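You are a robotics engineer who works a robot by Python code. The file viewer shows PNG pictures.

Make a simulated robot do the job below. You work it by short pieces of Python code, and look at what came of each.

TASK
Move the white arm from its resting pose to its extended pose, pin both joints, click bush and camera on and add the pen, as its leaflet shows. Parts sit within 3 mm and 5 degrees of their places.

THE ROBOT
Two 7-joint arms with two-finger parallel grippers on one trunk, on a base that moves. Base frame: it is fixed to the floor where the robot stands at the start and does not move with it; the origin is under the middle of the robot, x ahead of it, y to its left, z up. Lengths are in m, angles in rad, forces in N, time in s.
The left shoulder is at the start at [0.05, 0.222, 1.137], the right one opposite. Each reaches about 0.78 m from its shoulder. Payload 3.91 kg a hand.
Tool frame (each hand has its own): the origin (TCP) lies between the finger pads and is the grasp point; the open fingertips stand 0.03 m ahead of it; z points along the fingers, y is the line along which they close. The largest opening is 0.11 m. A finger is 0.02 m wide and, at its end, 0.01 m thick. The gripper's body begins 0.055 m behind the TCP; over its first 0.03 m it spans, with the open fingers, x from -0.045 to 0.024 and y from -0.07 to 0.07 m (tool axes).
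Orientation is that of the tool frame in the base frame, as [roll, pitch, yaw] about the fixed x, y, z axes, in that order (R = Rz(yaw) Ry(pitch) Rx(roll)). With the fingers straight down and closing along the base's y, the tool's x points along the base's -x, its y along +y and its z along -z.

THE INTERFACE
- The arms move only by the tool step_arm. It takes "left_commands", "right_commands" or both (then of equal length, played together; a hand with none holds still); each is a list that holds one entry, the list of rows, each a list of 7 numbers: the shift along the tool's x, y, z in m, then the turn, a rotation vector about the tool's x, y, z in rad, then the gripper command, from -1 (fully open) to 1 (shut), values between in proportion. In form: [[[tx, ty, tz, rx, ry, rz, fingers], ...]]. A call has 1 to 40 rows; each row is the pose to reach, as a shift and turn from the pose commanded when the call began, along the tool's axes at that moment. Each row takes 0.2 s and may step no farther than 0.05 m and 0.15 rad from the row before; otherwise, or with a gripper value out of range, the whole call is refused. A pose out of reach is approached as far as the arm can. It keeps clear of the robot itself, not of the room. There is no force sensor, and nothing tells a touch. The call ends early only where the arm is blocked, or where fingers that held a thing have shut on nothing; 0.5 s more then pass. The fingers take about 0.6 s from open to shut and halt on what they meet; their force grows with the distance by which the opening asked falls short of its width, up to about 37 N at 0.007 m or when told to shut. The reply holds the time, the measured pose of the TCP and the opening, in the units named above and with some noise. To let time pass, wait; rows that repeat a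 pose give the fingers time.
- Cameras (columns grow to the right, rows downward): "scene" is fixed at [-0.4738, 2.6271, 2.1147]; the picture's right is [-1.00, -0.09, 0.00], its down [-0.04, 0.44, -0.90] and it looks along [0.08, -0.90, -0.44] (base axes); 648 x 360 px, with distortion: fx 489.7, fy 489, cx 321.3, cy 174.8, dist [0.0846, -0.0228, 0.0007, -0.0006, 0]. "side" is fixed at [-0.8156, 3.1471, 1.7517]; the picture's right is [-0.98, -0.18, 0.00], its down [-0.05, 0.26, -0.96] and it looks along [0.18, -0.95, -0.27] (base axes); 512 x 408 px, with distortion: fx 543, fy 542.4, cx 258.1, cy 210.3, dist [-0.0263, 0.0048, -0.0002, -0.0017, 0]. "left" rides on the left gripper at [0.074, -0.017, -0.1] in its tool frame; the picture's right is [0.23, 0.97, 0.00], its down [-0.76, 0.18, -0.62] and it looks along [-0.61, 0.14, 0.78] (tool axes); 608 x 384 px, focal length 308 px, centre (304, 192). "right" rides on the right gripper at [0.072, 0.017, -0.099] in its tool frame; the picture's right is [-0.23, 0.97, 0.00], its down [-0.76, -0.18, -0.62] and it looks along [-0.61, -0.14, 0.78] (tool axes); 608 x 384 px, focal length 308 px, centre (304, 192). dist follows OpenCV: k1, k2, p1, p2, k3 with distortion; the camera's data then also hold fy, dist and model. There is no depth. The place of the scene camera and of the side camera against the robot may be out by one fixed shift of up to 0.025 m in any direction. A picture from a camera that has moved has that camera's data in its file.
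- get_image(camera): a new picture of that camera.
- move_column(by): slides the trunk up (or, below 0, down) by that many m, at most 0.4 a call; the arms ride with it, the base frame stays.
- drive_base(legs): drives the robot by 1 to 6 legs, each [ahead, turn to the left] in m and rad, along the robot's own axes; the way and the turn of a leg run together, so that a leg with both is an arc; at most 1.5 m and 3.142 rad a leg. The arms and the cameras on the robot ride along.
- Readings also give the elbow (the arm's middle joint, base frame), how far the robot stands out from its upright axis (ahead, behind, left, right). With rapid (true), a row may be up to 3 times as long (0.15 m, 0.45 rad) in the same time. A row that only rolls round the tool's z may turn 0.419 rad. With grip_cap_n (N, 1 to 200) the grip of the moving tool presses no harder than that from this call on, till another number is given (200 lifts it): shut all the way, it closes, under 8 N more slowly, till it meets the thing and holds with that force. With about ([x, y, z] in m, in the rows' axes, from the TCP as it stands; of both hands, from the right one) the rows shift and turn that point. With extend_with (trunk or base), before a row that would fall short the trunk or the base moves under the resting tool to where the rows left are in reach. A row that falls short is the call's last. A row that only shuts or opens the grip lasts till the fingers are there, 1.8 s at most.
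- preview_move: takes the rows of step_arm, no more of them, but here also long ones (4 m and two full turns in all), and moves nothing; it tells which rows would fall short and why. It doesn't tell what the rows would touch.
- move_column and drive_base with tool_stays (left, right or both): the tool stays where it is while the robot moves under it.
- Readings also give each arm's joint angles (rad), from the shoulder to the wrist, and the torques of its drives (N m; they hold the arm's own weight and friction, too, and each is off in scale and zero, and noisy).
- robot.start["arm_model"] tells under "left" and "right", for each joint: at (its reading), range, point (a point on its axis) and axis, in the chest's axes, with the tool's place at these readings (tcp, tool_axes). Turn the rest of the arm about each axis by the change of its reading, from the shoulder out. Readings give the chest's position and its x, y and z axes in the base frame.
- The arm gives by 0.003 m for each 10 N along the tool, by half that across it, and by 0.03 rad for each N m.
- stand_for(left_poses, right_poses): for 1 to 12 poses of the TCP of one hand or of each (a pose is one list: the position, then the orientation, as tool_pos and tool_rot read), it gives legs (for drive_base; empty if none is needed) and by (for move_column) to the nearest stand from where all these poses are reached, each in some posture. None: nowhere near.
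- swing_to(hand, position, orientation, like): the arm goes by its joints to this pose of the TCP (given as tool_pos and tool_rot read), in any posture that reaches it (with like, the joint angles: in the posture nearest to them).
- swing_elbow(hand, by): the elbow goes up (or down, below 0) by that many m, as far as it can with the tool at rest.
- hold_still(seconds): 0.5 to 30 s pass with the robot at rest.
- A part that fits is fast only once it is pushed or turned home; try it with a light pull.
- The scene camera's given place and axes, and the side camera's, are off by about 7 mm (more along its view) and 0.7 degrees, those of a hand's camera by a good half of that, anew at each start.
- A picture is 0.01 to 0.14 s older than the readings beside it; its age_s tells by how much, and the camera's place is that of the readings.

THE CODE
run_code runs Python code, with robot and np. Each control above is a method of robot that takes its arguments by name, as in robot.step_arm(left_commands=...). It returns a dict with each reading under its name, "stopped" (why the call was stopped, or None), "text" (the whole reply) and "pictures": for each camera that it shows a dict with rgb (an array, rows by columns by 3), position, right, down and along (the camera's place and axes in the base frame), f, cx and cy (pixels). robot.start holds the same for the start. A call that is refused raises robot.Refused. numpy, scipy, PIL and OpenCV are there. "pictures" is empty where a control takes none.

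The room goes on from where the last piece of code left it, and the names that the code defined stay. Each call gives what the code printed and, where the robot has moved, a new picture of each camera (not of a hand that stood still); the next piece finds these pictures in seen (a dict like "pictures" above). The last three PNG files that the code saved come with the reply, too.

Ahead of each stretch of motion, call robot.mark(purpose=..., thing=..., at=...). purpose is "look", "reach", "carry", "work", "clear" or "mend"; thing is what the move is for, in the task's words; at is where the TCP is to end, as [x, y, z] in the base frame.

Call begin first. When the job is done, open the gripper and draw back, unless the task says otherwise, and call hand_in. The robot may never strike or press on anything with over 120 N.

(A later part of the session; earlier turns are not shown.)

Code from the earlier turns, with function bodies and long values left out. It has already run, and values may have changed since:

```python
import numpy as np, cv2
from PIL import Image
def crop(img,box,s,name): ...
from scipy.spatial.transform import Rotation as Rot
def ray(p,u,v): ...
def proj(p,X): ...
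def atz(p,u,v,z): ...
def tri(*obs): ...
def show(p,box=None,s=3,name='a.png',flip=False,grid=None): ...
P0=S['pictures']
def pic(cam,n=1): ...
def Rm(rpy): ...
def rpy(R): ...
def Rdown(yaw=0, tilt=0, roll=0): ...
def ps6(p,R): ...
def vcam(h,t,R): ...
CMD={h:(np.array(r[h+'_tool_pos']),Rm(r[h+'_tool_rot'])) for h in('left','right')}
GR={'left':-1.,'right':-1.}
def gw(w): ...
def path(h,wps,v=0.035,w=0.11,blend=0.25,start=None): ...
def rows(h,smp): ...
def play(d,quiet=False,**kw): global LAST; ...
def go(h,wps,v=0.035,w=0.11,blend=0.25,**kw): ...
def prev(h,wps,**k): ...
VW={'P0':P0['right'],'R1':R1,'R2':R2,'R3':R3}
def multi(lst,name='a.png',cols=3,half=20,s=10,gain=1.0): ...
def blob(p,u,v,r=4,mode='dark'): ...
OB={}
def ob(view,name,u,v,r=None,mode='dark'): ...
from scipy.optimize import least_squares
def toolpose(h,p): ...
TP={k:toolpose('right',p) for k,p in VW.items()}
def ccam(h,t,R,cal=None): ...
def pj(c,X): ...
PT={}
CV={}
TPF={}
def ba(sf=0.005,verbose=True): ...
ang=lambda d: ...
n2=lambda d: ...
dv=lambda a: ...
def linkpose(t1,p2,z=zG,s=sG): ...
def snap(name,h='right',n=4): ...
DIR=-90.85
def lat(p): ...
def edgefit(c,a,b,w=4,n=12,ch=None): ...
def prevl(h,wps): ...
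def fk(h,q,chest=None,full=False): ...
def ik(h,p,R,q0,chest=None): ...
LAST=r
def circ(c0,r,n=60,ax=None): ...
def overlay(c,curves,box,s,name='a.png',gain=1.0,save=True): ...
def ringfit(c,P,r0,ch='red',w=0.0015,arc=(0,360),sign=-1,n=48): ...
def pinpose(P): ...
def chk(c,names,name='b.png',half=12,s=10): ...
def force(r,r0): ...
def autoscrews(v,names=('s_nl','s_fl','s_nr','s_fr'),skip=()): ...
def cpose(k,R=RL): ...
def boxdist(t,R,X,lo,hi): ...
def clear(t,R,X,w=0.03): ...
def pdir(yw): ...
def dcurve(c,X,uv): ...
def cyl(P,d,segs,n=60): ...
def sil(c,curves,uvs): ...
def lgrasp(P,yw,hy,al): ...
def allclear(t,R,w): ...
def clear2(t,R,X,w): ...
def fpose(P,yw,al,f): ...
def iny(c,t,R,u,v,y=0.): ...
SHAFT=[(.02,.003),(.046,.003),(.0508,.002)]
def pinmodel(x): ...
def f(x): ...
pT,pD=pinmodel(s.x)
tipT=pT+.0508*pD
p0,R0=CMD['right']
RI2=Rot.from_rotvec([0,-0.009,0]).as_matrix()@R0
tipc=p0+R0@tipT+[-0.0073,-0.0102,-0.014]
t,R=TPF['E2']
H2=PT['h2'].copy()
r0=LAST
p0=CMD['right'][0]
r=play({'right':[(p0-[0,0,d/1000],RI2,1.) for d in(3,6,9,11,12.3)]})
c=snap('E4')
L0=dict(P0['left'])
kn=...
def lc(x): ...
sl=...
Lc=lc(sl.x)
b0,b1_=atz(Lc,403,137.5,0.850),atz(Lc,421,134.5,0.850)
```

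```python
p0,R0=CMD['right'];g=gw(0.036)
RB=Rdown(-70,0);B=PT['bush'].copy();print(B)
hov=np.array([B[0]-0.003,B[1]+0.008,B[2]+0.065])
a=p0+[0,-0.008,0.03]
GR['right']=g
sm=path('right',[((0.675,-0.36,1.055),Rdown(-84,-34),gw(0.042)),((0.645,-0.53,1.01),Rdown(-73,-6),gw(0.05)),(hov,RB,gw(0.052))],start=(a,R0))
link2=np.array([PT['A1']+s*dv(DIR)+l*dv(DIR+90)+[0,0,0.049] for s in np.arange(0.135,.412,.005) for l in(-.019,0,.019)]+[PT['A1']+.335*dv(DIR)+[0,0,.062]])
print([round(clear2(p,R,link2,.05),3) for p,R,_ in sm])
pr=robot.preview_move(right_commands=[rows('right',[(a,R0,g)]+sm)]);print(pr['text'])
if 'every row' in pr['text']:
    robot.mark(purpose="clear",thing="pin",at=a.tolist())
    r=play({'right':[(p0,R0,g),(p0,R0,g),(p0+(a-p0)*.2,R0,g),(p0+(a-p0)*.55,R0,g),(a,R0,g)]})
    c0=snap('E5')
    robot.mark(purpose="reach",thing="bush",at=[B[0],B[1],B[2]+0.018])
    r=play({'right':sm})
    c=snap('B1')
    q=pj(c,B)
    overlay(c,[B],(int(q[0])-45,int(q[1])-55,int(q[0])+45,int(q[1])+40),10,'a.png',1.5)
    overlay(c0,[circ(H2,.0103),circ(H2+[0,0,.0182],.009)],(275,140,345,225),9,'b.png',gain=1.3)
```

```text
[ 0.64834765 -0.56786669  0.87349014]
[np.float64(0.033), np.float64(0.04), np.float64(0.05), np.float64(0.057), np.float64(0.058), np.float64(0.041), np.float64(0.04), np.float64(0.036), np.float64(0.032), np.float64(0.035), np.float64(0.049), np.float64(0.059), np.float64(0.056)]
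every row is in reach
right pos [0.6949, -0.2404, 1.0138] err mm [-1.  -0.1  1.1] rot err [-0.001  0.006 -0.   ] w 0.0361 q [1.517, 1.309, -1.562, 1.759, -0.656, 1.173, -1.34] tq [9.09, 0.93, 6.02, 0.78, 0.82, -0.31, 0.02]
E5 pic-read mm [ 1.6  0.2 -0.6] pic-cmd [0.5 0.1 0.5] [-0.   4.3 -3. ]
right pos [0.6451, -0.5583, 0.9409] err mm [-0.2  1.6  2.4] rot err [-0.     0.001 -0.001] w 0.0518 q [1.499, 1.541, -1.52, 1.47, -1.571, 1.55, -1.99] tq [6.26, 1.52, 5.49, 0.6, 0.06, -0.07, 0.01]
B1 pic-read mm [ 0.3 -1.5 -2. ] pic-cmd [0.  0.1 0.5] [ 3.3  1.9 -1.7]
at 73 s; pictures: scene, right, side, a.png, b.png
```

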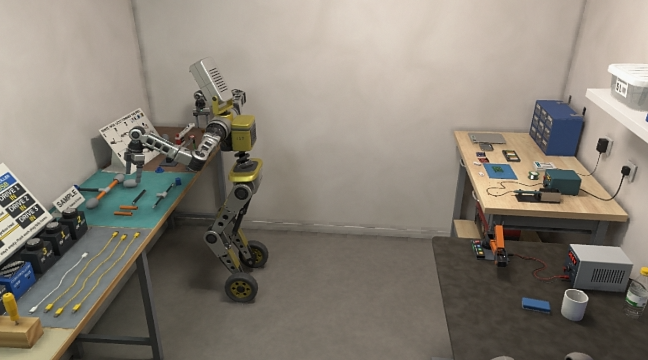

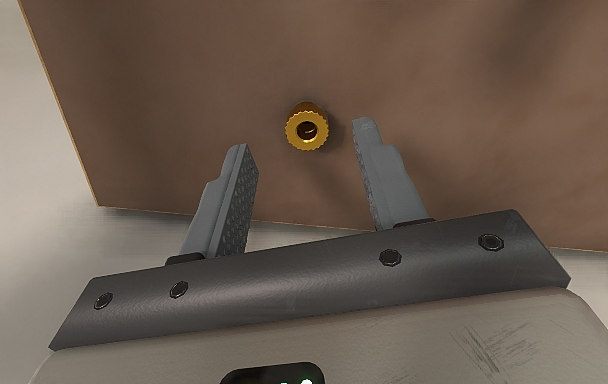

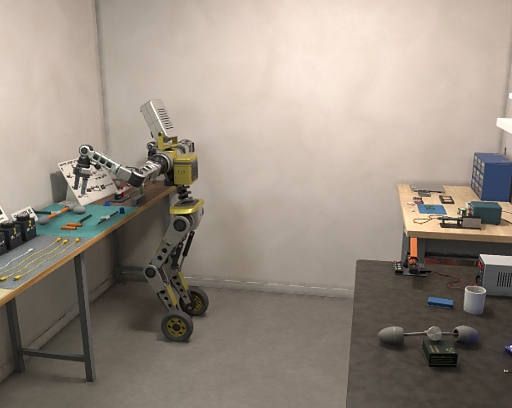

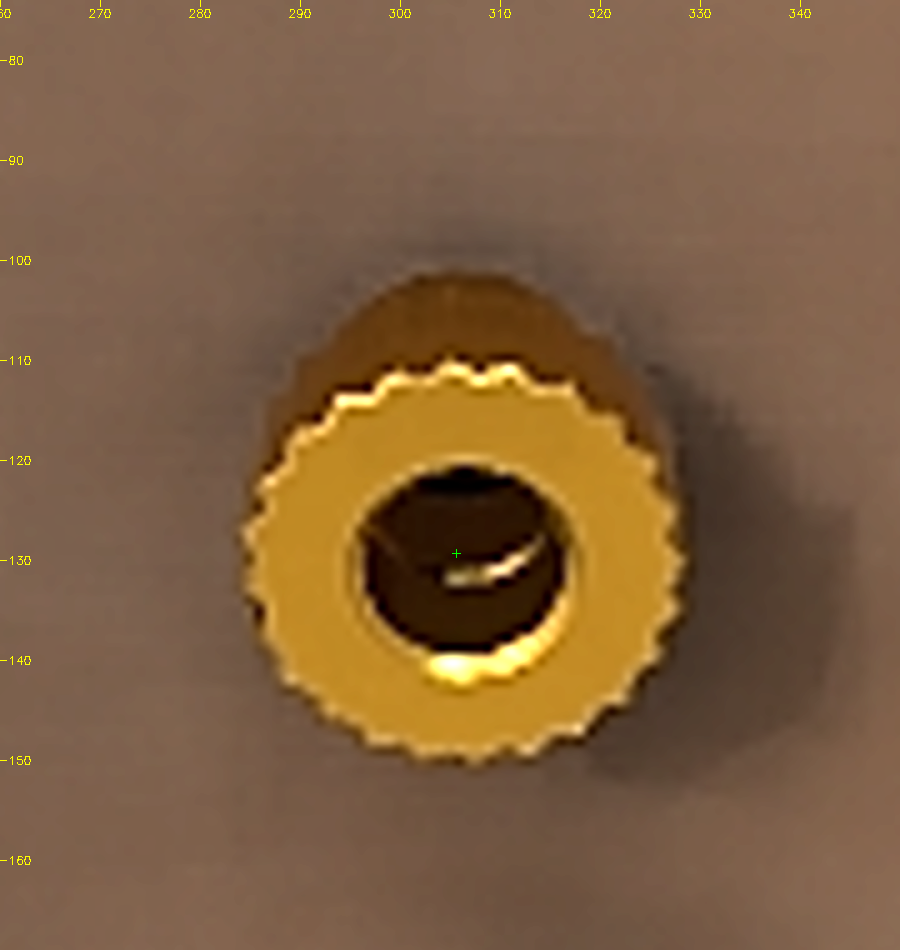

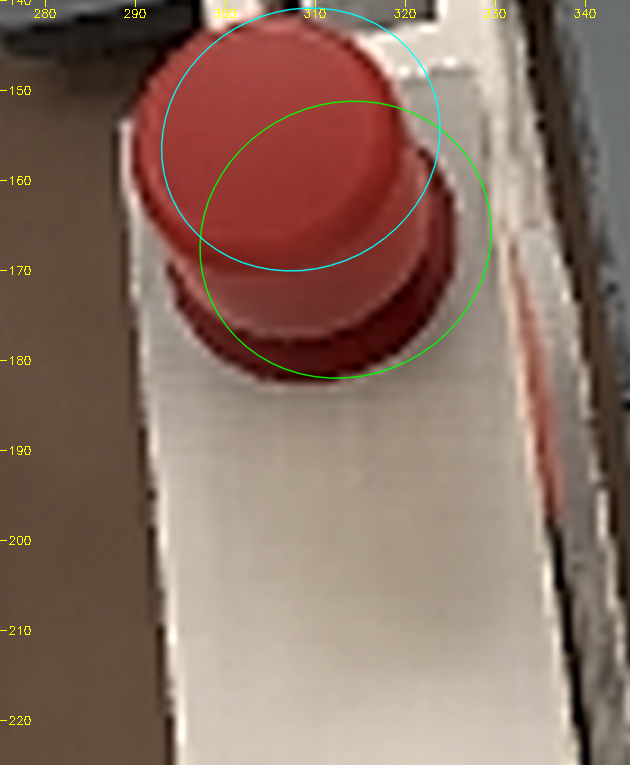

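```python
c=CV['B1']
P,rr,e=ringfit(c,atz(c,306.4,130.5,B[2]),0.0138,'grey',w=0.0015);print(P,rr,e);OB[('B1','bush')]=tuple(pj(c,P))
c=CV['E5']
for n in('s_nl','s_fl','s_nr','s_fr'): ob('E5',n,*blob(c,*pj(c,PT[n]),6,'bright'))
for n in('rhA','rhB'): ob('E5',n,*blob(c,*pj(c,PT[n]),6,'dark'))
OB.pop(('E5','s_fr'))
ba(verbose=False);B=PT['bush'].copy();A1=PT['A1'];print('bush',B,'OFF',TPF['B1'][0]-CMD['right'][0],'tgt',PT['tgt'],lat(PT['tgt']))
c=CV['E5'];z2=PT['h2'][2]
print('ring2',lat(ringfit(c,atz(c,309.5,167,z2),.0103,'red',arc=(170,390))[0]),'pin2top',lat(atz(c,304.6,156,z2+.0185)),'pin1top',lat(atz(c,*blob(c,*pj(c,PT['h1']+[0,0,.0185]),14,'red'),PT['h1'][2]+.0185)))
P=np.array([lat(atz(c,*uv,z2)) for uv in edgefit(c,(290,170),(294.5,222),3)]);print(P[[0,-1]],np.degrees(np.polyfit(P[:,0],P[:,1],1)[0]))
bm=lambda B:[circ(B,.014),circ(B-[0,0,.01],.014),circ(B-[0,0,.022],.01)]
ims=[]
for v in('D8','D6','U1','B1'):
    q=pj(CV[v],B-[0,0,.01]);h=20 if v!='B1' else 32;ims.append(overlay(CV[v],bm(B),(int(q[0])-h,int(q[1])-h,int(q[0])+h,int(q[1])+h),256/h,gain=1.5,save=False))
Image.fromarray(np.vstack([np.hstack(ims[:2]),np.hstack(ims[2:])])).save('a.png')
show(CV['E5'],(230,0,400,250),4,'b.png')
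```

```text
[ 0.64906181 -0.56890645  0.87349014] 0.013482768445397919 0.12955341147687355
cost 55.9 n 217 cal [ 7.1  2.3 -7.1 -6.5  0.7  7.1 -0.8 -0.3 -1.7] sd [0.4 0.2 0.7 1.5 1.2 1.2 2.  0.2 0.7]
  res H1 pinB [0. 1.]
bush [ 0.64876197 -0.56873291  0.87308929] OFF [-0.00039545  0.00113833  0.0012581 ] tgt [ 0.69242279 -0.45411524  0.86875058] [ 0.3897 -0.    ]
ring2 [ 0.1475 -0.0022] pin2top [ 0.1477 -0.002 ] pin1top [ 0.0514 -0.0006]
[[ 0.1471 -0.0153]
 [ 0.1808 -0.0159]] -1.323721879481171
at 73 s; pictures: a.png, b.png
```

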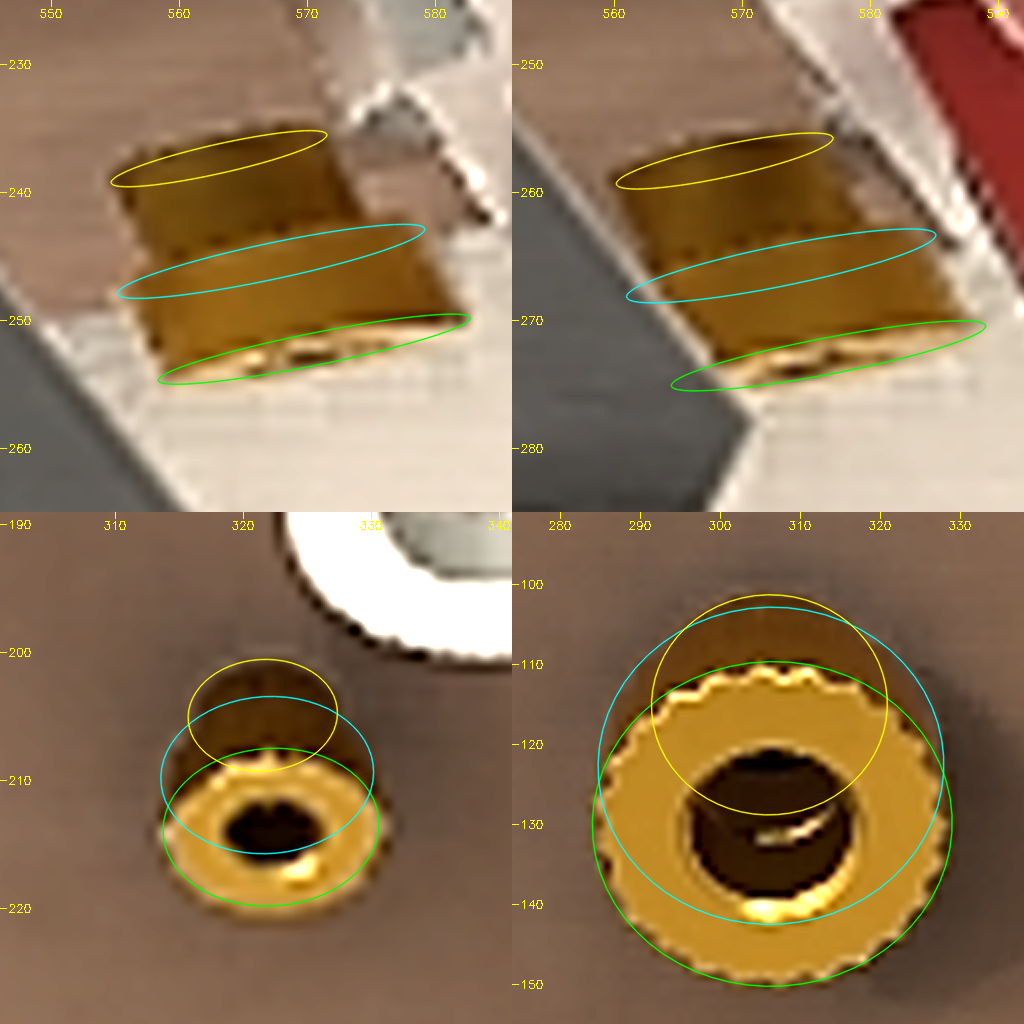

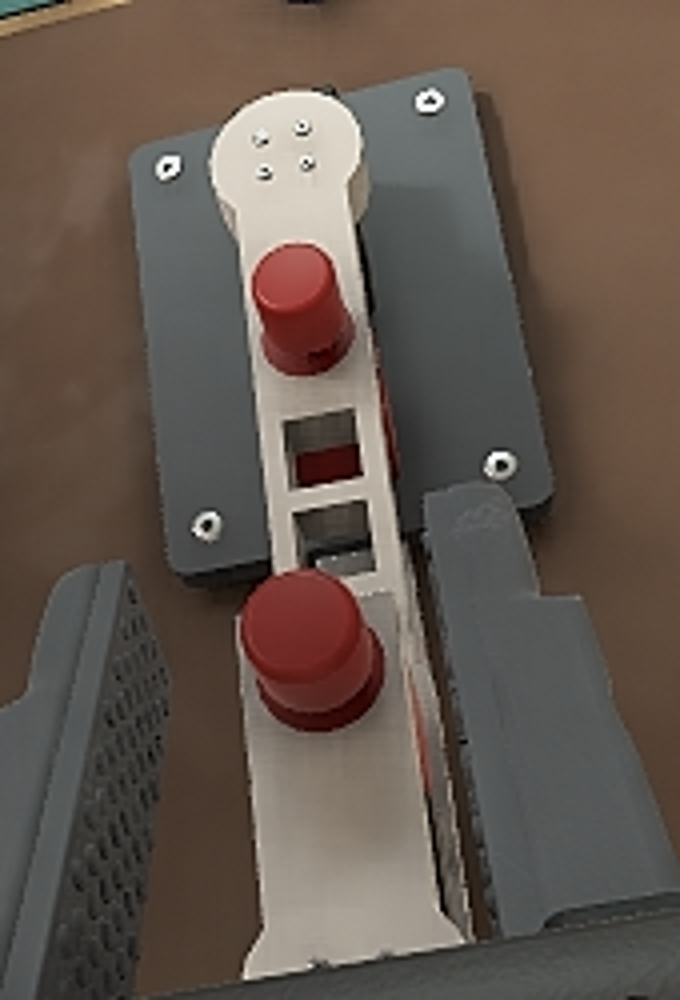

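```python
OFF=np.array([-0.0003,0.0009,0.0011]);FT=0.0283
gp=B+[0,0,FT-0.0085];g=gw(0.044);GR['right']=g
sm=path('right',[(gp-OFF+[0,0,0.018],RB,g),(gp-OFF,RB,g)],v=0.016)+[(gp-OFF,RB,g),(gp-OFF,RB,1.)]
r=play({'right':sm},grip_cap_n=14)
c0=snap('B2')
RG=A1+0.39*dv(DIR)-0.0065*dv(DIR+90);RG[2]=z2
if 0.022<r['right_width']<0.03:
    hov=RG+0.022*dv(-70)+[0,0,FT-0.0085+0.022+0.012]
    robot.mark(purpose="carry",thing="bush",at=(RG+[0,0,FT+0.0015]).tolist())
    r=go('right',[(gp-OFF+[0,0,0.05],RB,1.),((0.66,-0.545,hov[2]+0.004),RB,1.),(hov-OFF,RB,1.)],v=0.024)
    c=snap('B3')
    Image.fromarray(np.hstack([overlay(c0,[],(255,40,345,190),6,gain=1.2,save=False),overlay(c,[circ(RG,.0105)],(245,40,355,190),6,gain=1.1,save=False)])).save('a.png')
```

```text
right pos [0.6493, -0.5699, 0.8927] err mm [ 0.2 -0.3  0.9] rot err [ 0.002  0.001 -0.001] w 0.0264 q [1.403, 1.506, -1.573, 1.393, -1.55, 1.403, -2.033] tq [6.59, 2.21, 5.46, 0.23, 0.05, -0.04, -0.01]
B2 pic-read mm [ 0.5 -0.9 -0.3] pic-cmd [ 0.8 -1.2  0.7] [ 3.5  0.3 -3.1]
right pos [0.6936, -0.4769, 1.0126] err mm [-0.2 -1.   1.3] rot err [-0.002  0.002 -0.004] w 0.0264 q [1.562, 1.351, -1.346, 1.541, -1.58, 1.792, -1.728] tq [9.08, -0.26, 5.67, 0.46, 0.07, 0.0, -0.01]
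B3 pic-read mm [ 1.   1.1 -0.6] pic-cmd [0.8 0.1 0.7] [ 2.5  3.8 -2.1]
at 80 s; pictures: scene, right, side, a.png
```

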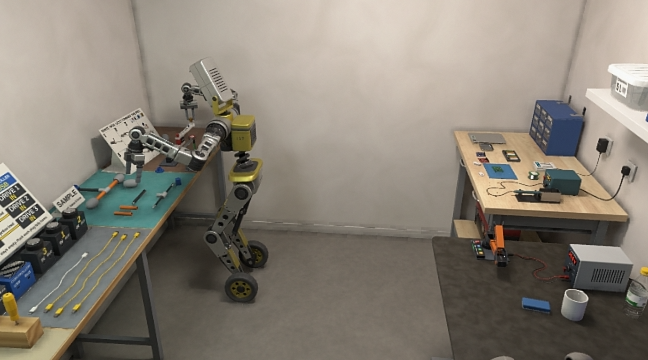

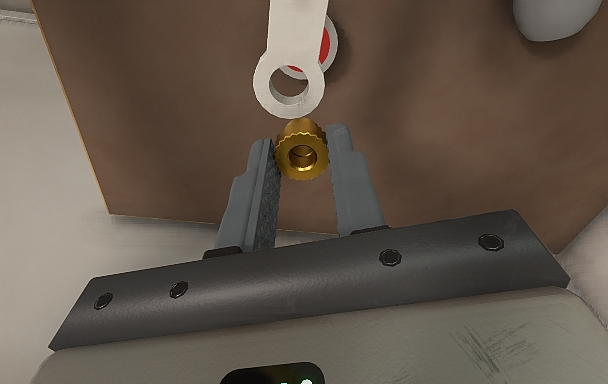

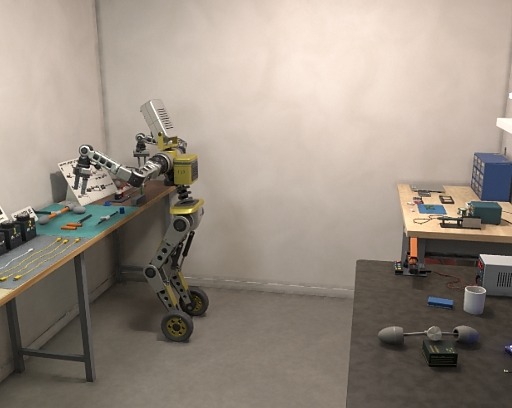

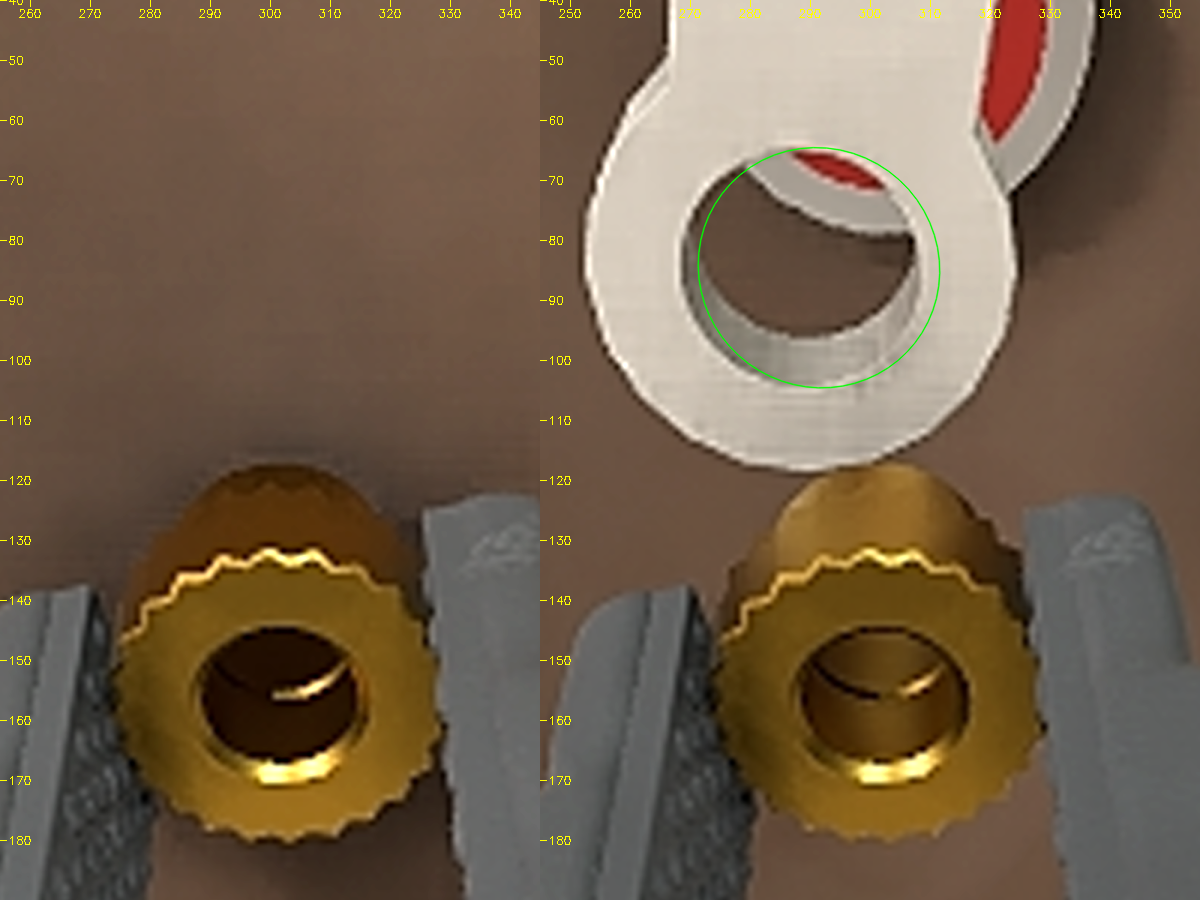

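```python
c=CV['B3'];t,R=TP['B3']
print('outer',ringfit(c,atz(c,288.5,84.5,z2),0.019,'grey',arc=(175,365)))
RG,rr,e=ringfit(c,atz(c,288.5,84.5,z2),0.0105,'grey',sign=1,w=0.0009);print('hole',RG,rr,e,lat(RG))
print('hole U1',ringfit(CV['U1'],atz(CV['U1'],339.3,187.7,z2),0.019,'grey',arc=(175,365)))
TG,rr,e=ringfit(c,PT['tgt'],0.0255,'grey',arc=(-130,45),w=0.002);print('tgt',TG,rr,e,lat(TG))
print(ringfit(CV['R3'],PT['tgt'],0.0255,'grey',w=0.002))
bz=t[2]-(FT-0.0085)
Bt,rr,e=ringfit(c,atz(c,301.5,156.5,bz),0.0135,'grey',arc=(0,360),w=0.001);print('bush top',Bt,rr,e,R.T@(Bt-t))
Bb,rr,e=ringfit(CV['B2'],TP['B2'][0]+TP['B2'][1]@(R.T@(Bt-t))-[0,0,.022],0.01,'rb',arc=(70,150),w=0.001);print('bottom',rr,TP['B2'][1].T@(Bb-TP['B2'][0]))
overlay(c,[circ(RG,.0105),circ(RG-[0,0,.012],.0105),circ(TG,.0255),circ(Bt,.0137),circ(Bt+R[:,2]*.022,.01),circ(Bt,.007)],(245,10,355,190),6,'a.png',gain=1.1)
print((Bt+R[:,2]*.022-RG)*1000)
```

```text
outer (array([ 0.68435194, -0.45445135,  0.95861301]), np.float64(0.01863884287304929), 0.07893572569341555)
hole [ 0.6843369  -0.45451922  0.95861301] 0.010378277456322095 0.04714809617132037 [ 0.3902 -0.0081]
hole U1 (array([ 0.69127198, -0.45391568,  0.95861301]), np.float64(0.018800444024827525), 0.135383282792988)
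tgt [ 0.69235703 -0.45548096  0.86875058] 0.025572566779100664 0.08555794519647664 [ 0.391  -0.0001]
(array([ 0.69228309, -0.45354272,  0.86875058]), np.float64(0.02587512000848978), 0.15936387668800261)
bush top [ 0.69352836 -0.47632129  0.99249107] 0.01331978932504716 0.33244605824282475 [ 0.00020039 -0.00045395  0.01980155]
bottom 0.010069914290601308 [0.00037667 0.00000965 0.04180218]
[  9.1271109  -21.79400913  11.87816176]
at 80 s; pictures: a.png
```

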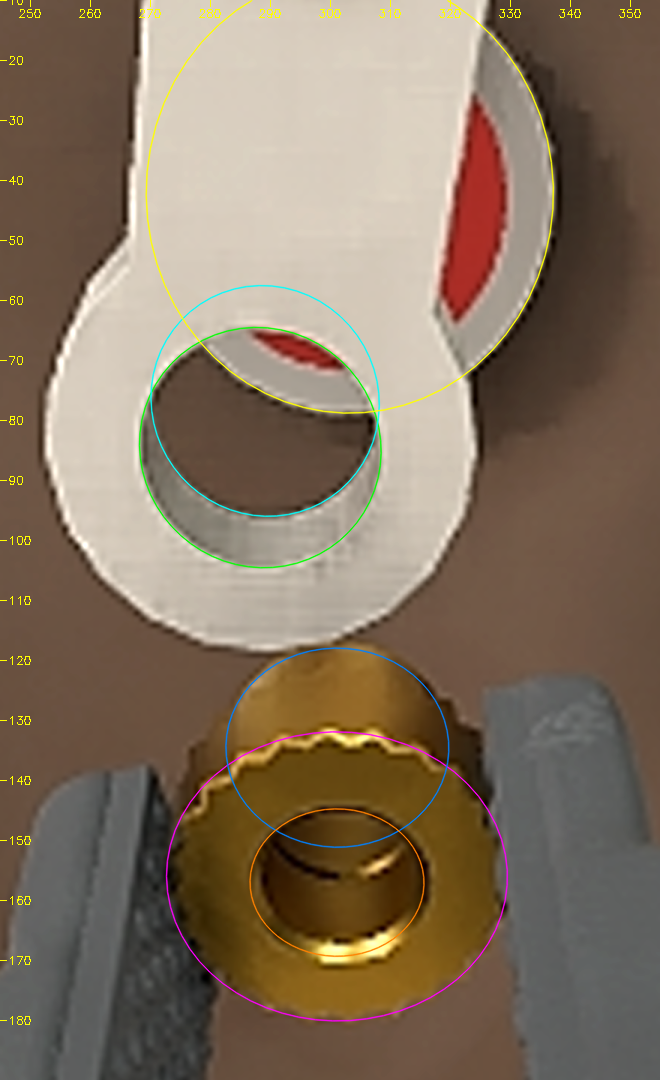

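```python
bT=np.array([0.0004,-0.0002,0.0418])
p0,R0=CMD['right']
d=RG+[0,0,0.002]-(t+R@bT);print(d)
robot.mark(purpose="carry",thing="bush",at=(p0+d-[0,0,0.014]).tolist())
r=go('right',[(p0+d*[.85,.85,.4],RB,1.),(p0+d,RB,1.)],v=0.009)
c=snap('B4');t,R=TP['B4']
a1=ringfit(c,RG,0.01865,'grey',arc=(138,165),w=0.002)
def fixedfit(c,P,arcs,w=0.0015):
    """fit the centre from several concentric arcs of known radius: (r,sign,(a0,a1),channel)"""
    img=c['rgb'].astype(np.float32);P=np.array(P,float)
    for it in range(3):
        ts=np.linspace(-w,w,41);pts=[];rs=[]
        for r0,sign,arc,ch in arcs:
            g=np.ascontiguousarray(img.mean(2) if ch=='grey' else img[...,2])
            for a in np.radians(np.arange(*arc,3)):
                d=np.array([np.cos(a),np.sin(a),0]);q=pj(c,P+(r0+ts)[:,None]*d).astype(np.float32)
                v=cv2.remap(g,q[:,:1].copy(),q[:,1:].copy(),cv2.INTER_CUBIC)[:,0]
                k=np.convolve(sign*np.gradient(v),np.hanning(9),'same').argmax();pts.append((P+(r0+ts[k])*d)[:2]);rs.append(r0)
        pts=np.array(pts)
        s=least_squares(lambda x:(np.linalg.norm(pts-x,axis=1)-rs)*1e3,P[:2],loss='cauchy',f_scale=.15,x_scale=1e-3);P[:2]=s.x
    return P,float(np.median(np.abs(s.fun)))
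RG2,e=fixedfit(c,RG,[(.01865,-1,(138,168),'grey'),(.01865,-1,(270,320),'grey')]);print(RG2,e,(t+R@bT-RG2)*1000)
Image.fromarray(np.hstack([overlay(c,cv,(258,90,342,190),7,gain=1.1,save=False) for cv in([circ(RG,.0104),circ(RG,.01865),circ(t+R@bT,.01)],[])])).save('a.png')
print((t+R@bT-RG)*1000)
```

```text
[-0.0092983   0.02152009 -0.00987931]
right pos [0.6848, -0.453, 1.0024] err mm [0.3 1.4 1. ] rot err [-0.006  0.002 -0.004] w 0.0264 q [1.534, 1.379, -1.347, 1.655, -1.566, 1.761, -1.644] tq [7.93, 0.86, 5.59, 0.22, -0.04, 0.08, -0.09]
B4 pic-read mm [-0.9 -1.5  0.7] pic-cmd [-0.6 -0.1  1.6] [-1.   0.6 -1.8]
[ 0.68264832 -0.45656806  0.95861301] 0.38254412908539714 [1.32567738 2.99383197 2.32068771]
[-0.36289643  0.94499937  2.32068771]
at 81 s; pictures: scene, right, side, a.png
```

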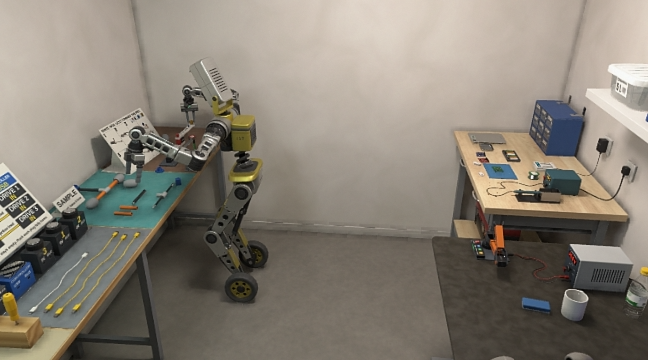

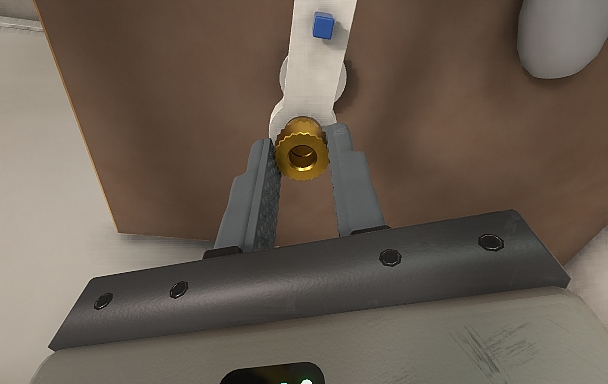

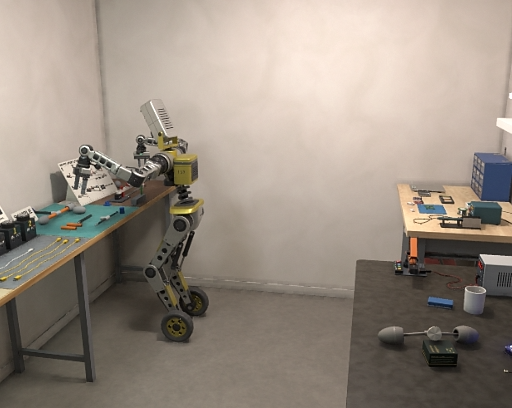

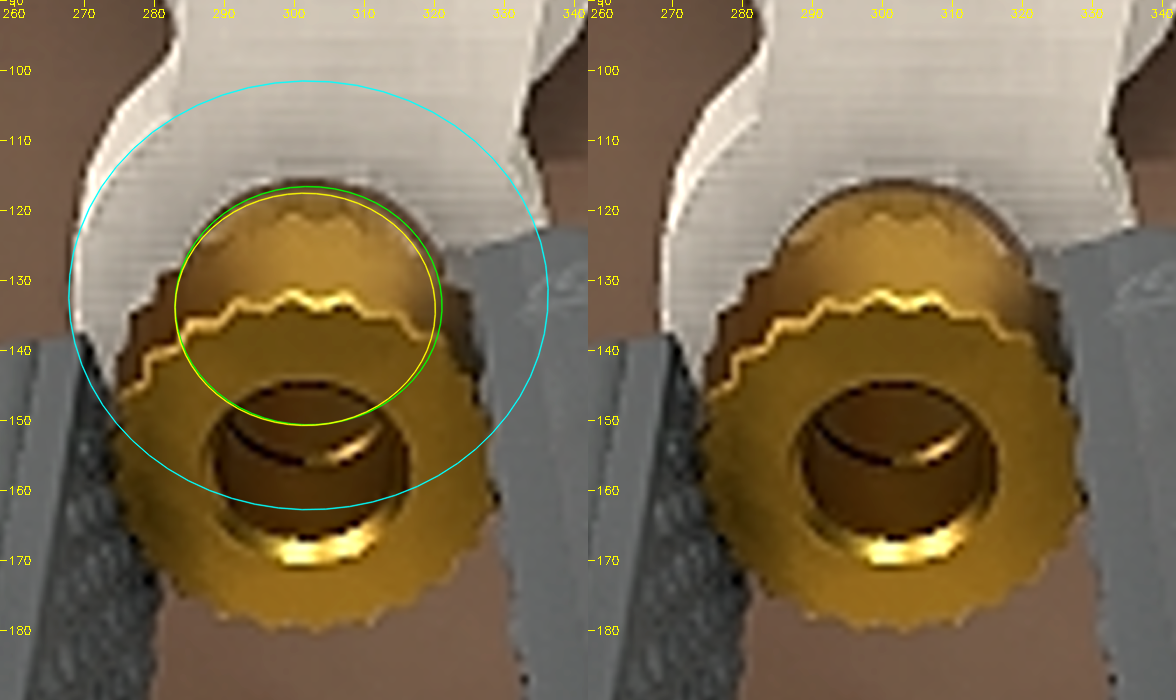

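```python
RG2,e=fixedfit(c,RG,[(.0104,1,(50,175),'grey')],w=0.001);err=t+R@bT-RG2;print(RG2,e,err*1000)
cor=np.clip(-err,-.0008,.0008);cor[2]=0
r0=LAST;p0=CMD['right'][0]+cor
r=play({'right':[(p0-[0,0,d/1000],RB,1.) for d in(0.8,2.3,4,6,7.5)]});print(force(r,r0))
c=snap('B5')
Image.fromarray(np.hstack([overlay(x,[],(258,90,342,190),7,gain=1.1,save=False) for x in(CV['B4'],c)])).save('a.png')
```

```text
[ 0.68447383 -0.45376803  0.95861301] 0.05185925122267593 [-0.49983181  0.19380076  2.32068771]
right pos [0.6846, -0.4548, 0.9937] err mm [-0.4 -0.2 -0.2] rot err [-0.006  0.002 -0.004] w 0.0264 q [1.518, 1.379, -1.354, 1.653, -1.571, 1.74, -1.646] tq [7.91, 0.79, 5.52, 0.46, 0.02, -0.16, -0.04]
[ 1.   0.6 -0.6]
B5 pic-read mm [0.5 0.8 0.4] pic-cmd [0.1 0.6 0.2] [-2.9  3.3 -2.3]
at 83 s; pictures: scene, right, side, a.png
```

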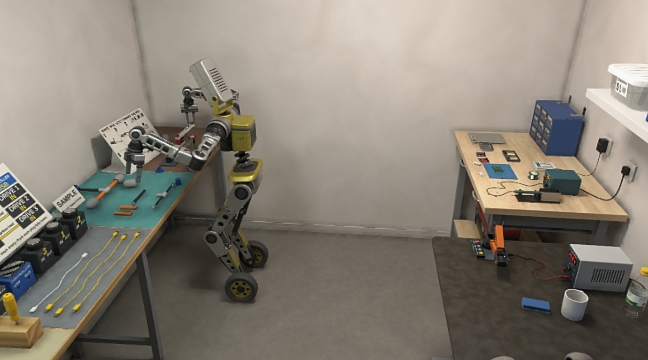

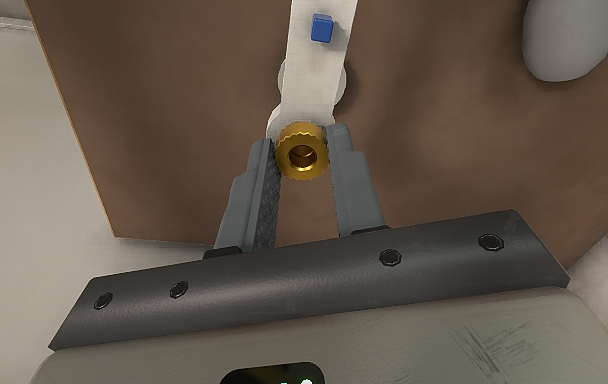

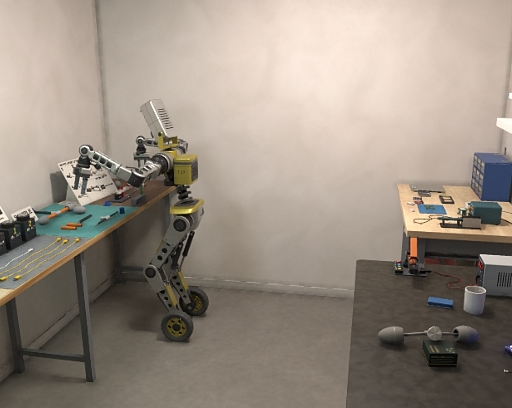

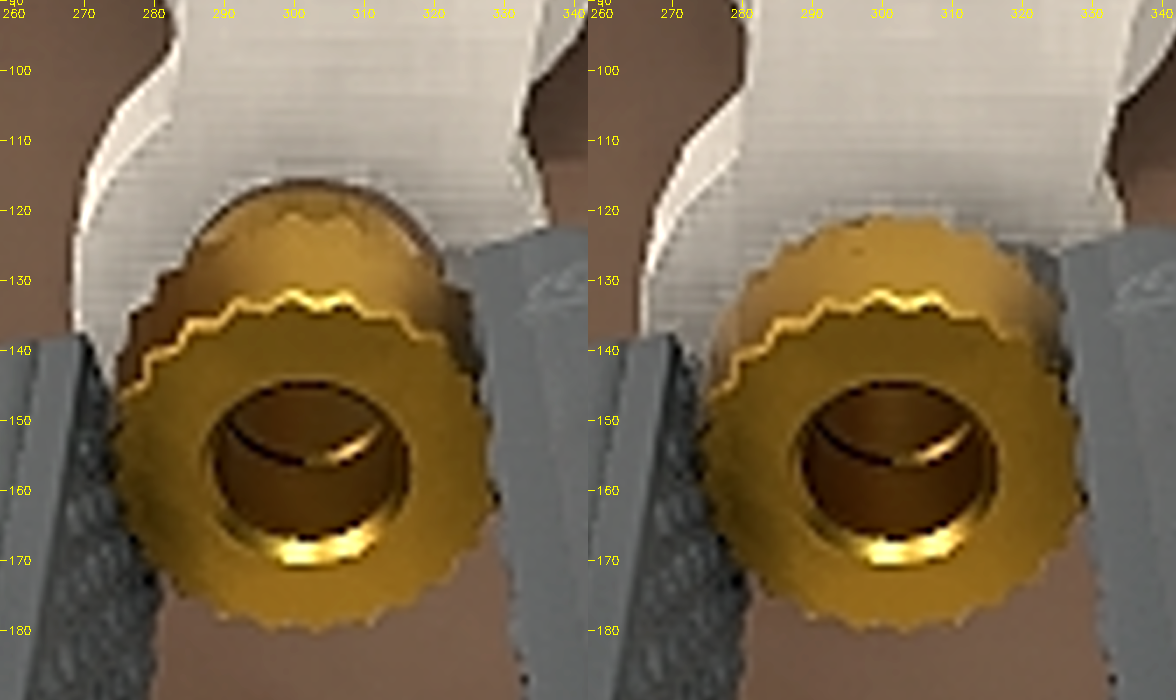

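```python
rfree=LAST;p0=CMD['right'][0]
sh=0.0078*dv(DIR+90)
pb=p0+sh
robot.mark(purpose="work",thing="bush",at=(pb-[0,0,0.0068]).tolist())
sm=[(p0+sh*a-[0,0,d/1000],RB,1.) for a,d in((.25,.3),(.6,.8),(.9,1.5),(1,3),(1,5),(1,7),(1,9),(1,10.5))]
r=play({'right':sm},grip_cap_n=24);print(force(r,rfree))
c=snap('B6')
Image.fromarray(np.hstack([overlay(x,[],(258,0,358,190),5,gain=1.1,save=False) for x in(CV['B5'],c)])).save('a.png')
def fkp(r): return fk('right',r['right_joint angles'],(np.array(r['chest position']),np.array(r['chest axes']).T))[0]
print('fk moved',(fkp(r)-fkp(rfree))*1000)
```

```text
right pos [0.6928, -0.4544, 0.9896] err mm [0.  0.3 6.2] rot err [-0.005 -0.001 -0.002] w 0.0261 q [1.573, 1.358, -1.438, 1.621, -1.567, 1.705, -1.655] tq [3.98, -0.87, 2.65, 0.89, 0.08, -0.24, 0.01]
[  0.6   0.9 -10.1]
B6 pic-read mm [ 0.8 -1.1 -0.3] pic-cmd [ 0.8 -0.8  5.9] [-1.3 -2.4 -2.3]
fk moved [ 8.09978346  0.63582064 -5.74311085]
at 85 s; pictures: scene, right, side, a.png
```

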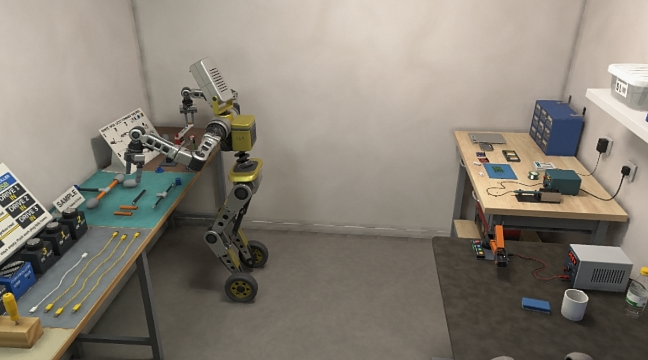

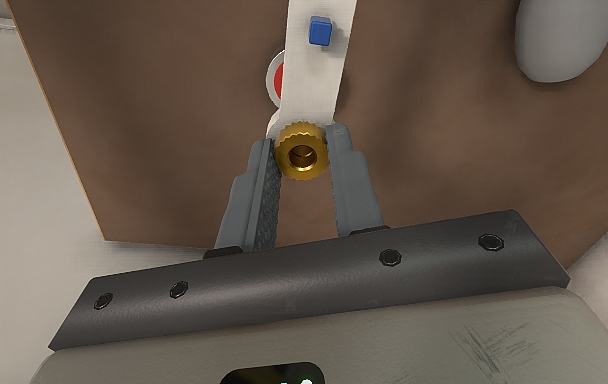

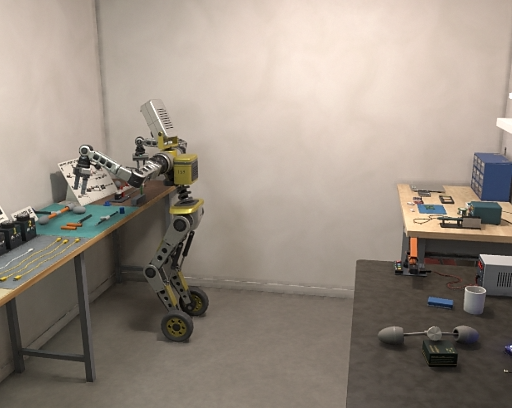

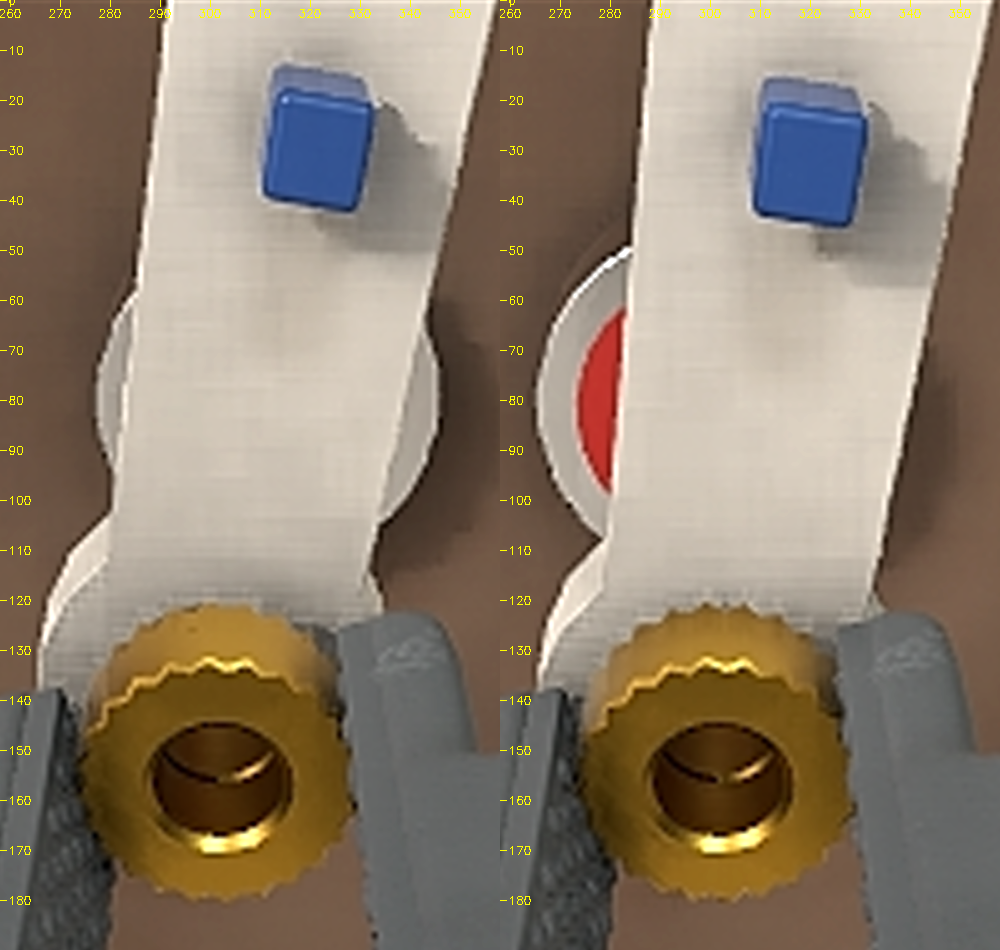

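```python
rprev=LAST;p0=CMD['right'][0]
r=play({'right':[(p0-[0,0,d/1000],RB,1.) for d in(1.7,3.4,5)]});print(force(r,rfree),'fk moved',(fkp(r)-fkp(rfree))*1000)
c=snap('B7')
def studc(v):
    im=VW[v]['rgb'].astype(float);w=np.clip((im[...,2]-im[...,0]-10)/60,0,1)[:70,290:350]
    yy,xx=np.mgrid[:70,290:350];return (w*xx).sum()/w.sum(),(w*yy).sum()/w.sum(),w.sum()
def linkw(v):
    tc=ccam('right',np.zeros(3),np.eye(3));tc['rgb']=VW[v]['rgb'];out=[]
    g=tc['rgb'].mean(2)
    for side in(0,1):
        q=[]
        for row in(4,40):
            k=np.where(g[row,250:380]>150)[0]+250;q.append(((k[0],k[-1])[side],row))
        P=np.array([atz(tc,*uv,0.03) for uv in edgefit(tc,*q,3,30)]);out.append(np.polyfit(P[:,0]-0.06,P[:,1],1))
    sl=(out[0][0]+out[1][0])/2
    return round((out[1][1]-out[0][1])/np.hypot(1,sl)*1000,3),round(np.degrees(np.arctan(sl)),2)
for v in('B4','B5','B6','B7'):print(v,np.round(studc(v),2),linkw(v))
Image.fromarray(np.hstack([overlay(x,[],(258,90,342,190),7,gain=1.1,save=False) for x in(CV['B6'],c)])).save('a.png')
```

```text
right pos [0.6929, -0.4544, 0.9895] err mm [ 0.1  0.3 11.1] rot err [-0.008 -0.008 -0.002] w 0.0261 q [1.569, 1.36, -1.436, 1.623, -1.571, 1.698, -1.653] tq [0.74, -0.38, 0.24, 1.37, 0.4, -0.33, 0.0]
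[  0.5   2.4 -18.3] fk moved [ 8.5166183  -0.48202213 -4.91132056]
B7 pic-read mm [ 1.7  0.1 -0.7] pic-cmd [ 1.8  0.4 10.4] [-5.8 -8.6 -4.9]
B4 [322.79  26.11 421.48] (np.float64(20.835), np.float64(44.32))
B5 [321.44  28.85 466.42] (np.float64(20.307), np.float64(51.62))
B6 [319.75  31.58 504.97] (np.float64(25.475), np.float64(20.48))
B7 [319.49  31.77 504.82] (np.float64(25.489), np.float64(20.54))
at 85 s; pictures: scene, side, a.png
```

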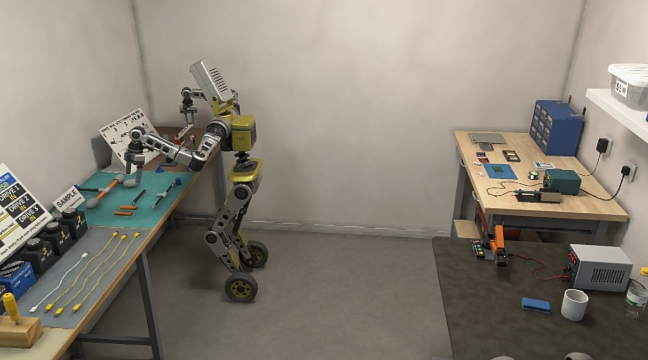

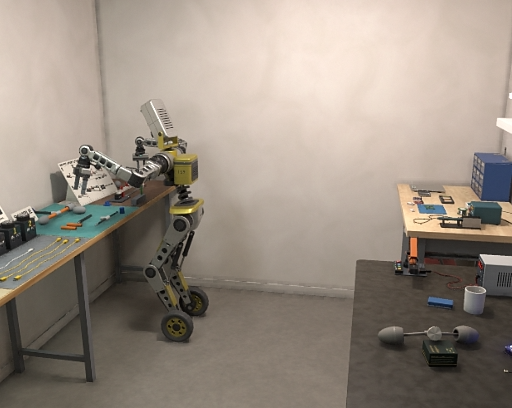

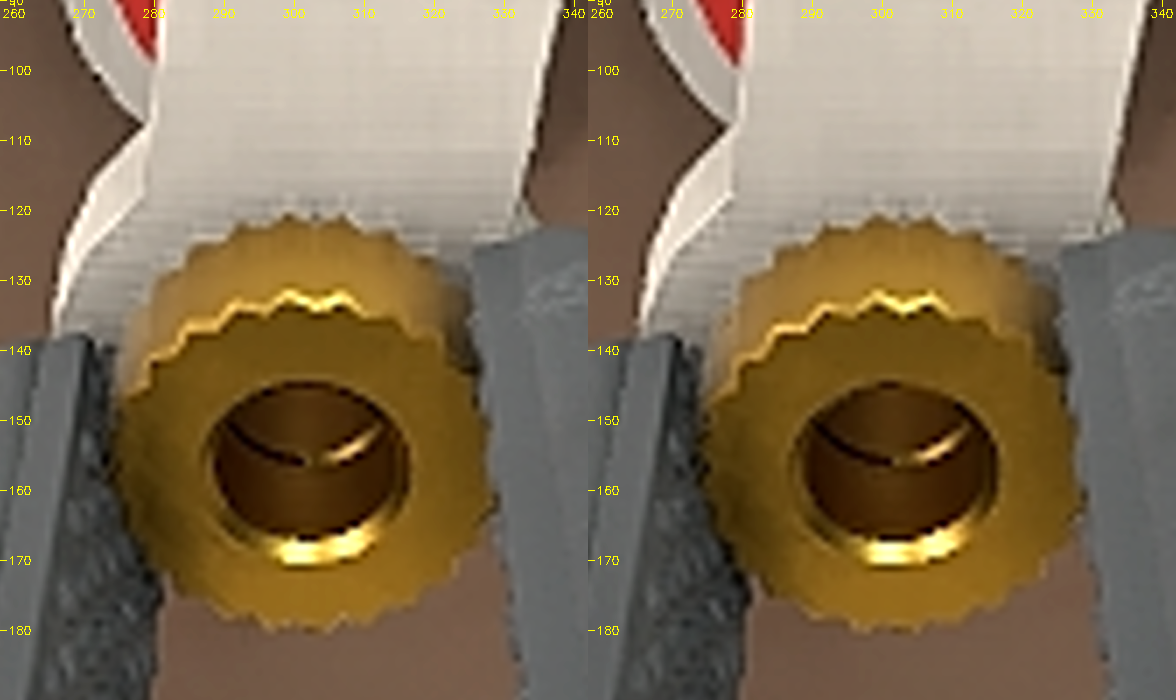

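```python
p0=CMD['right'][0]
robot.mark(purpose="work",thing="bush",at=(p0+[0,0,0.011]).tolist())
r=play({'right':[(p0+[0,0,d/1000],RB,1.) for d in(4,8,11,13)]});print(force(r,rfree),'fk moved',(fkp(r)-fkp(rfree))*1000)
c=snap('B8')
for v in('B5','B6','B7','B8'):print(v,np.round(studc(v),2),linkw(v))
Image.fromarray(np.hstack([overlay(x,[],(258,90,342,190),7,gain=1.1,save=False) for x in(CV['B7'],c)])).save('a.png')
```

```text
right pos [0.6928, -0.4544, 0.9895] err mm [ 0.   0.3 -1.9] rot err [-0.003 -0.002 -0.003] w 0.0261 q [1.571, 1.36, -1.433, 1.627, -1.567, 1.709, -1.649] tq [10.99, 0.24, 7.62, 0.07, -0.11, 0.41, -0.12]
[-2.4 -1.1  8.5] fk moved [ 8.2268222  -2.00920708 -4.85779457]
B8 pic-read mm [ 0.8  0.5 -0.8] pic-cmd [ 0.8  0.8 -2.7] [-1.9  0.1 -5.2]
B5 [321.44  28.85 466.42] (np.float64(20.307), np.float64(51.62))
B6 [319.75  31.58 504.97] (np.float64(25.475), np.float64(20.48))
B7 [319.49  31.77 504.82] (np.float64(25.489), np.float64(20.54))
B8 [319.41  31.69 502.03] (np.float64(25.5), np.float64(20.49))
at 86 s; pictures: scene, side, a.png
```

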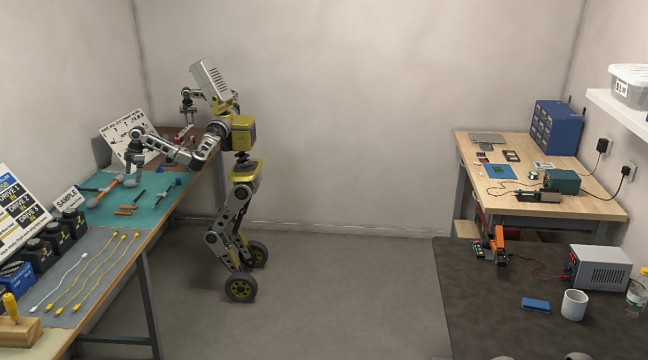

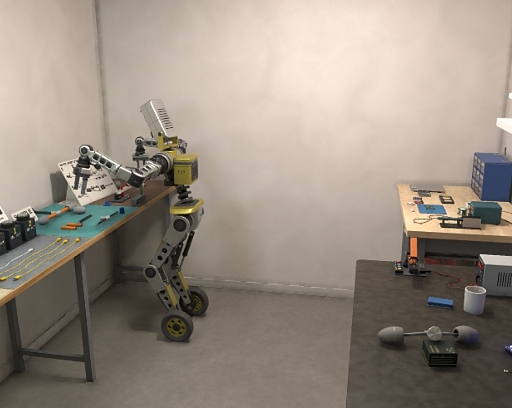

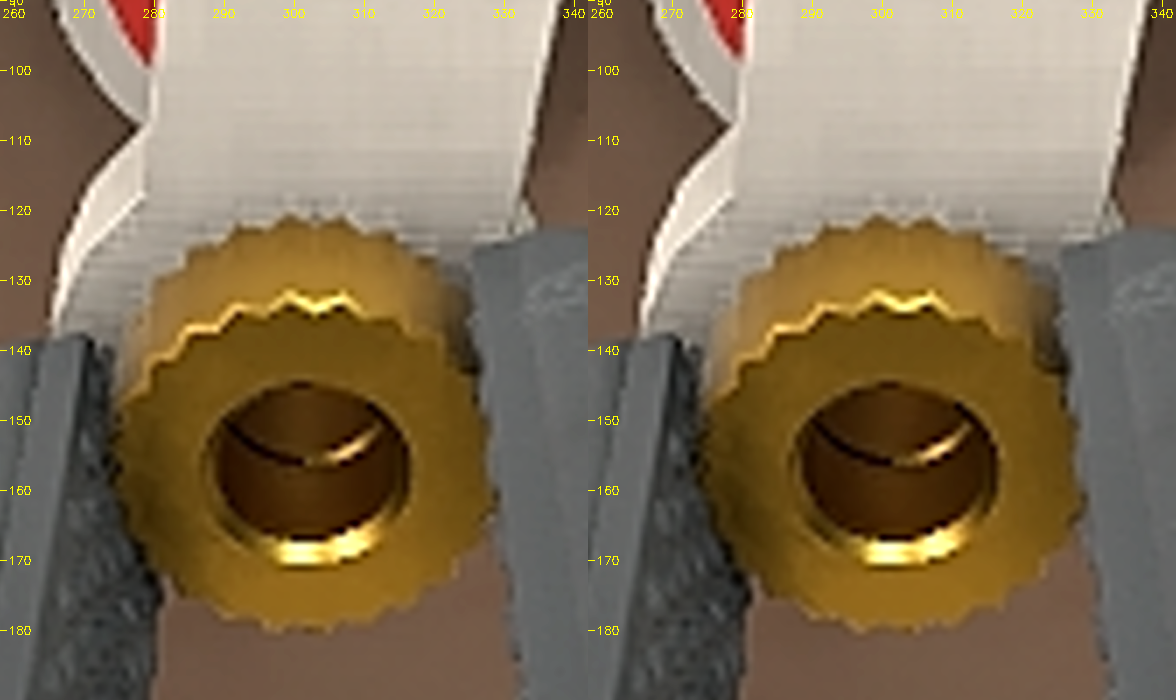

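```python
CC=np.array([0.5477,0.2283,0.872]);TL=-28
RC=Rdown(-66,TL);gc=CC-0.016*RC[:,2];print(gc)
p0=CMD['right'][0]-[0,0,0.0025];g=gw(0.046)
a=p0+[0,0,0.035]
for tl in(-22,-28,-35):
    Rc=Rdown(-66,tl);gq=CC-0.016*Rc[:,2]
    sm=path('right',[((0.675,-0.33,1.075),Rdown(-70,-4),g),((0.61,0.03,1.07),Rdown(-68,tl*.7),g),(gq+[0.003,-0.012,0.055],Rc,g),(gq,Rc,g),(gq+[0,0.008,-0.003],Rc,g)],start=(a,RB),v=0.04)
    print(tl,robot.preview_move(right_commands=[rows('right',[(a,RB,g)]+sm)])['text'])
print([atz(Lc,u,v,0.855).round(3) for u,v in[(455,175),(595,205)]])
```

```text
[0.55075522 0.22143786 0.88612716]
-22 every row is in reach
-28 every row is in reach
-35 every row is in reach
[array([0.575, 0.304, 0.855]), array([0.578, 0.536, 0.855])]
at 86 s; pictures: scene, side
```

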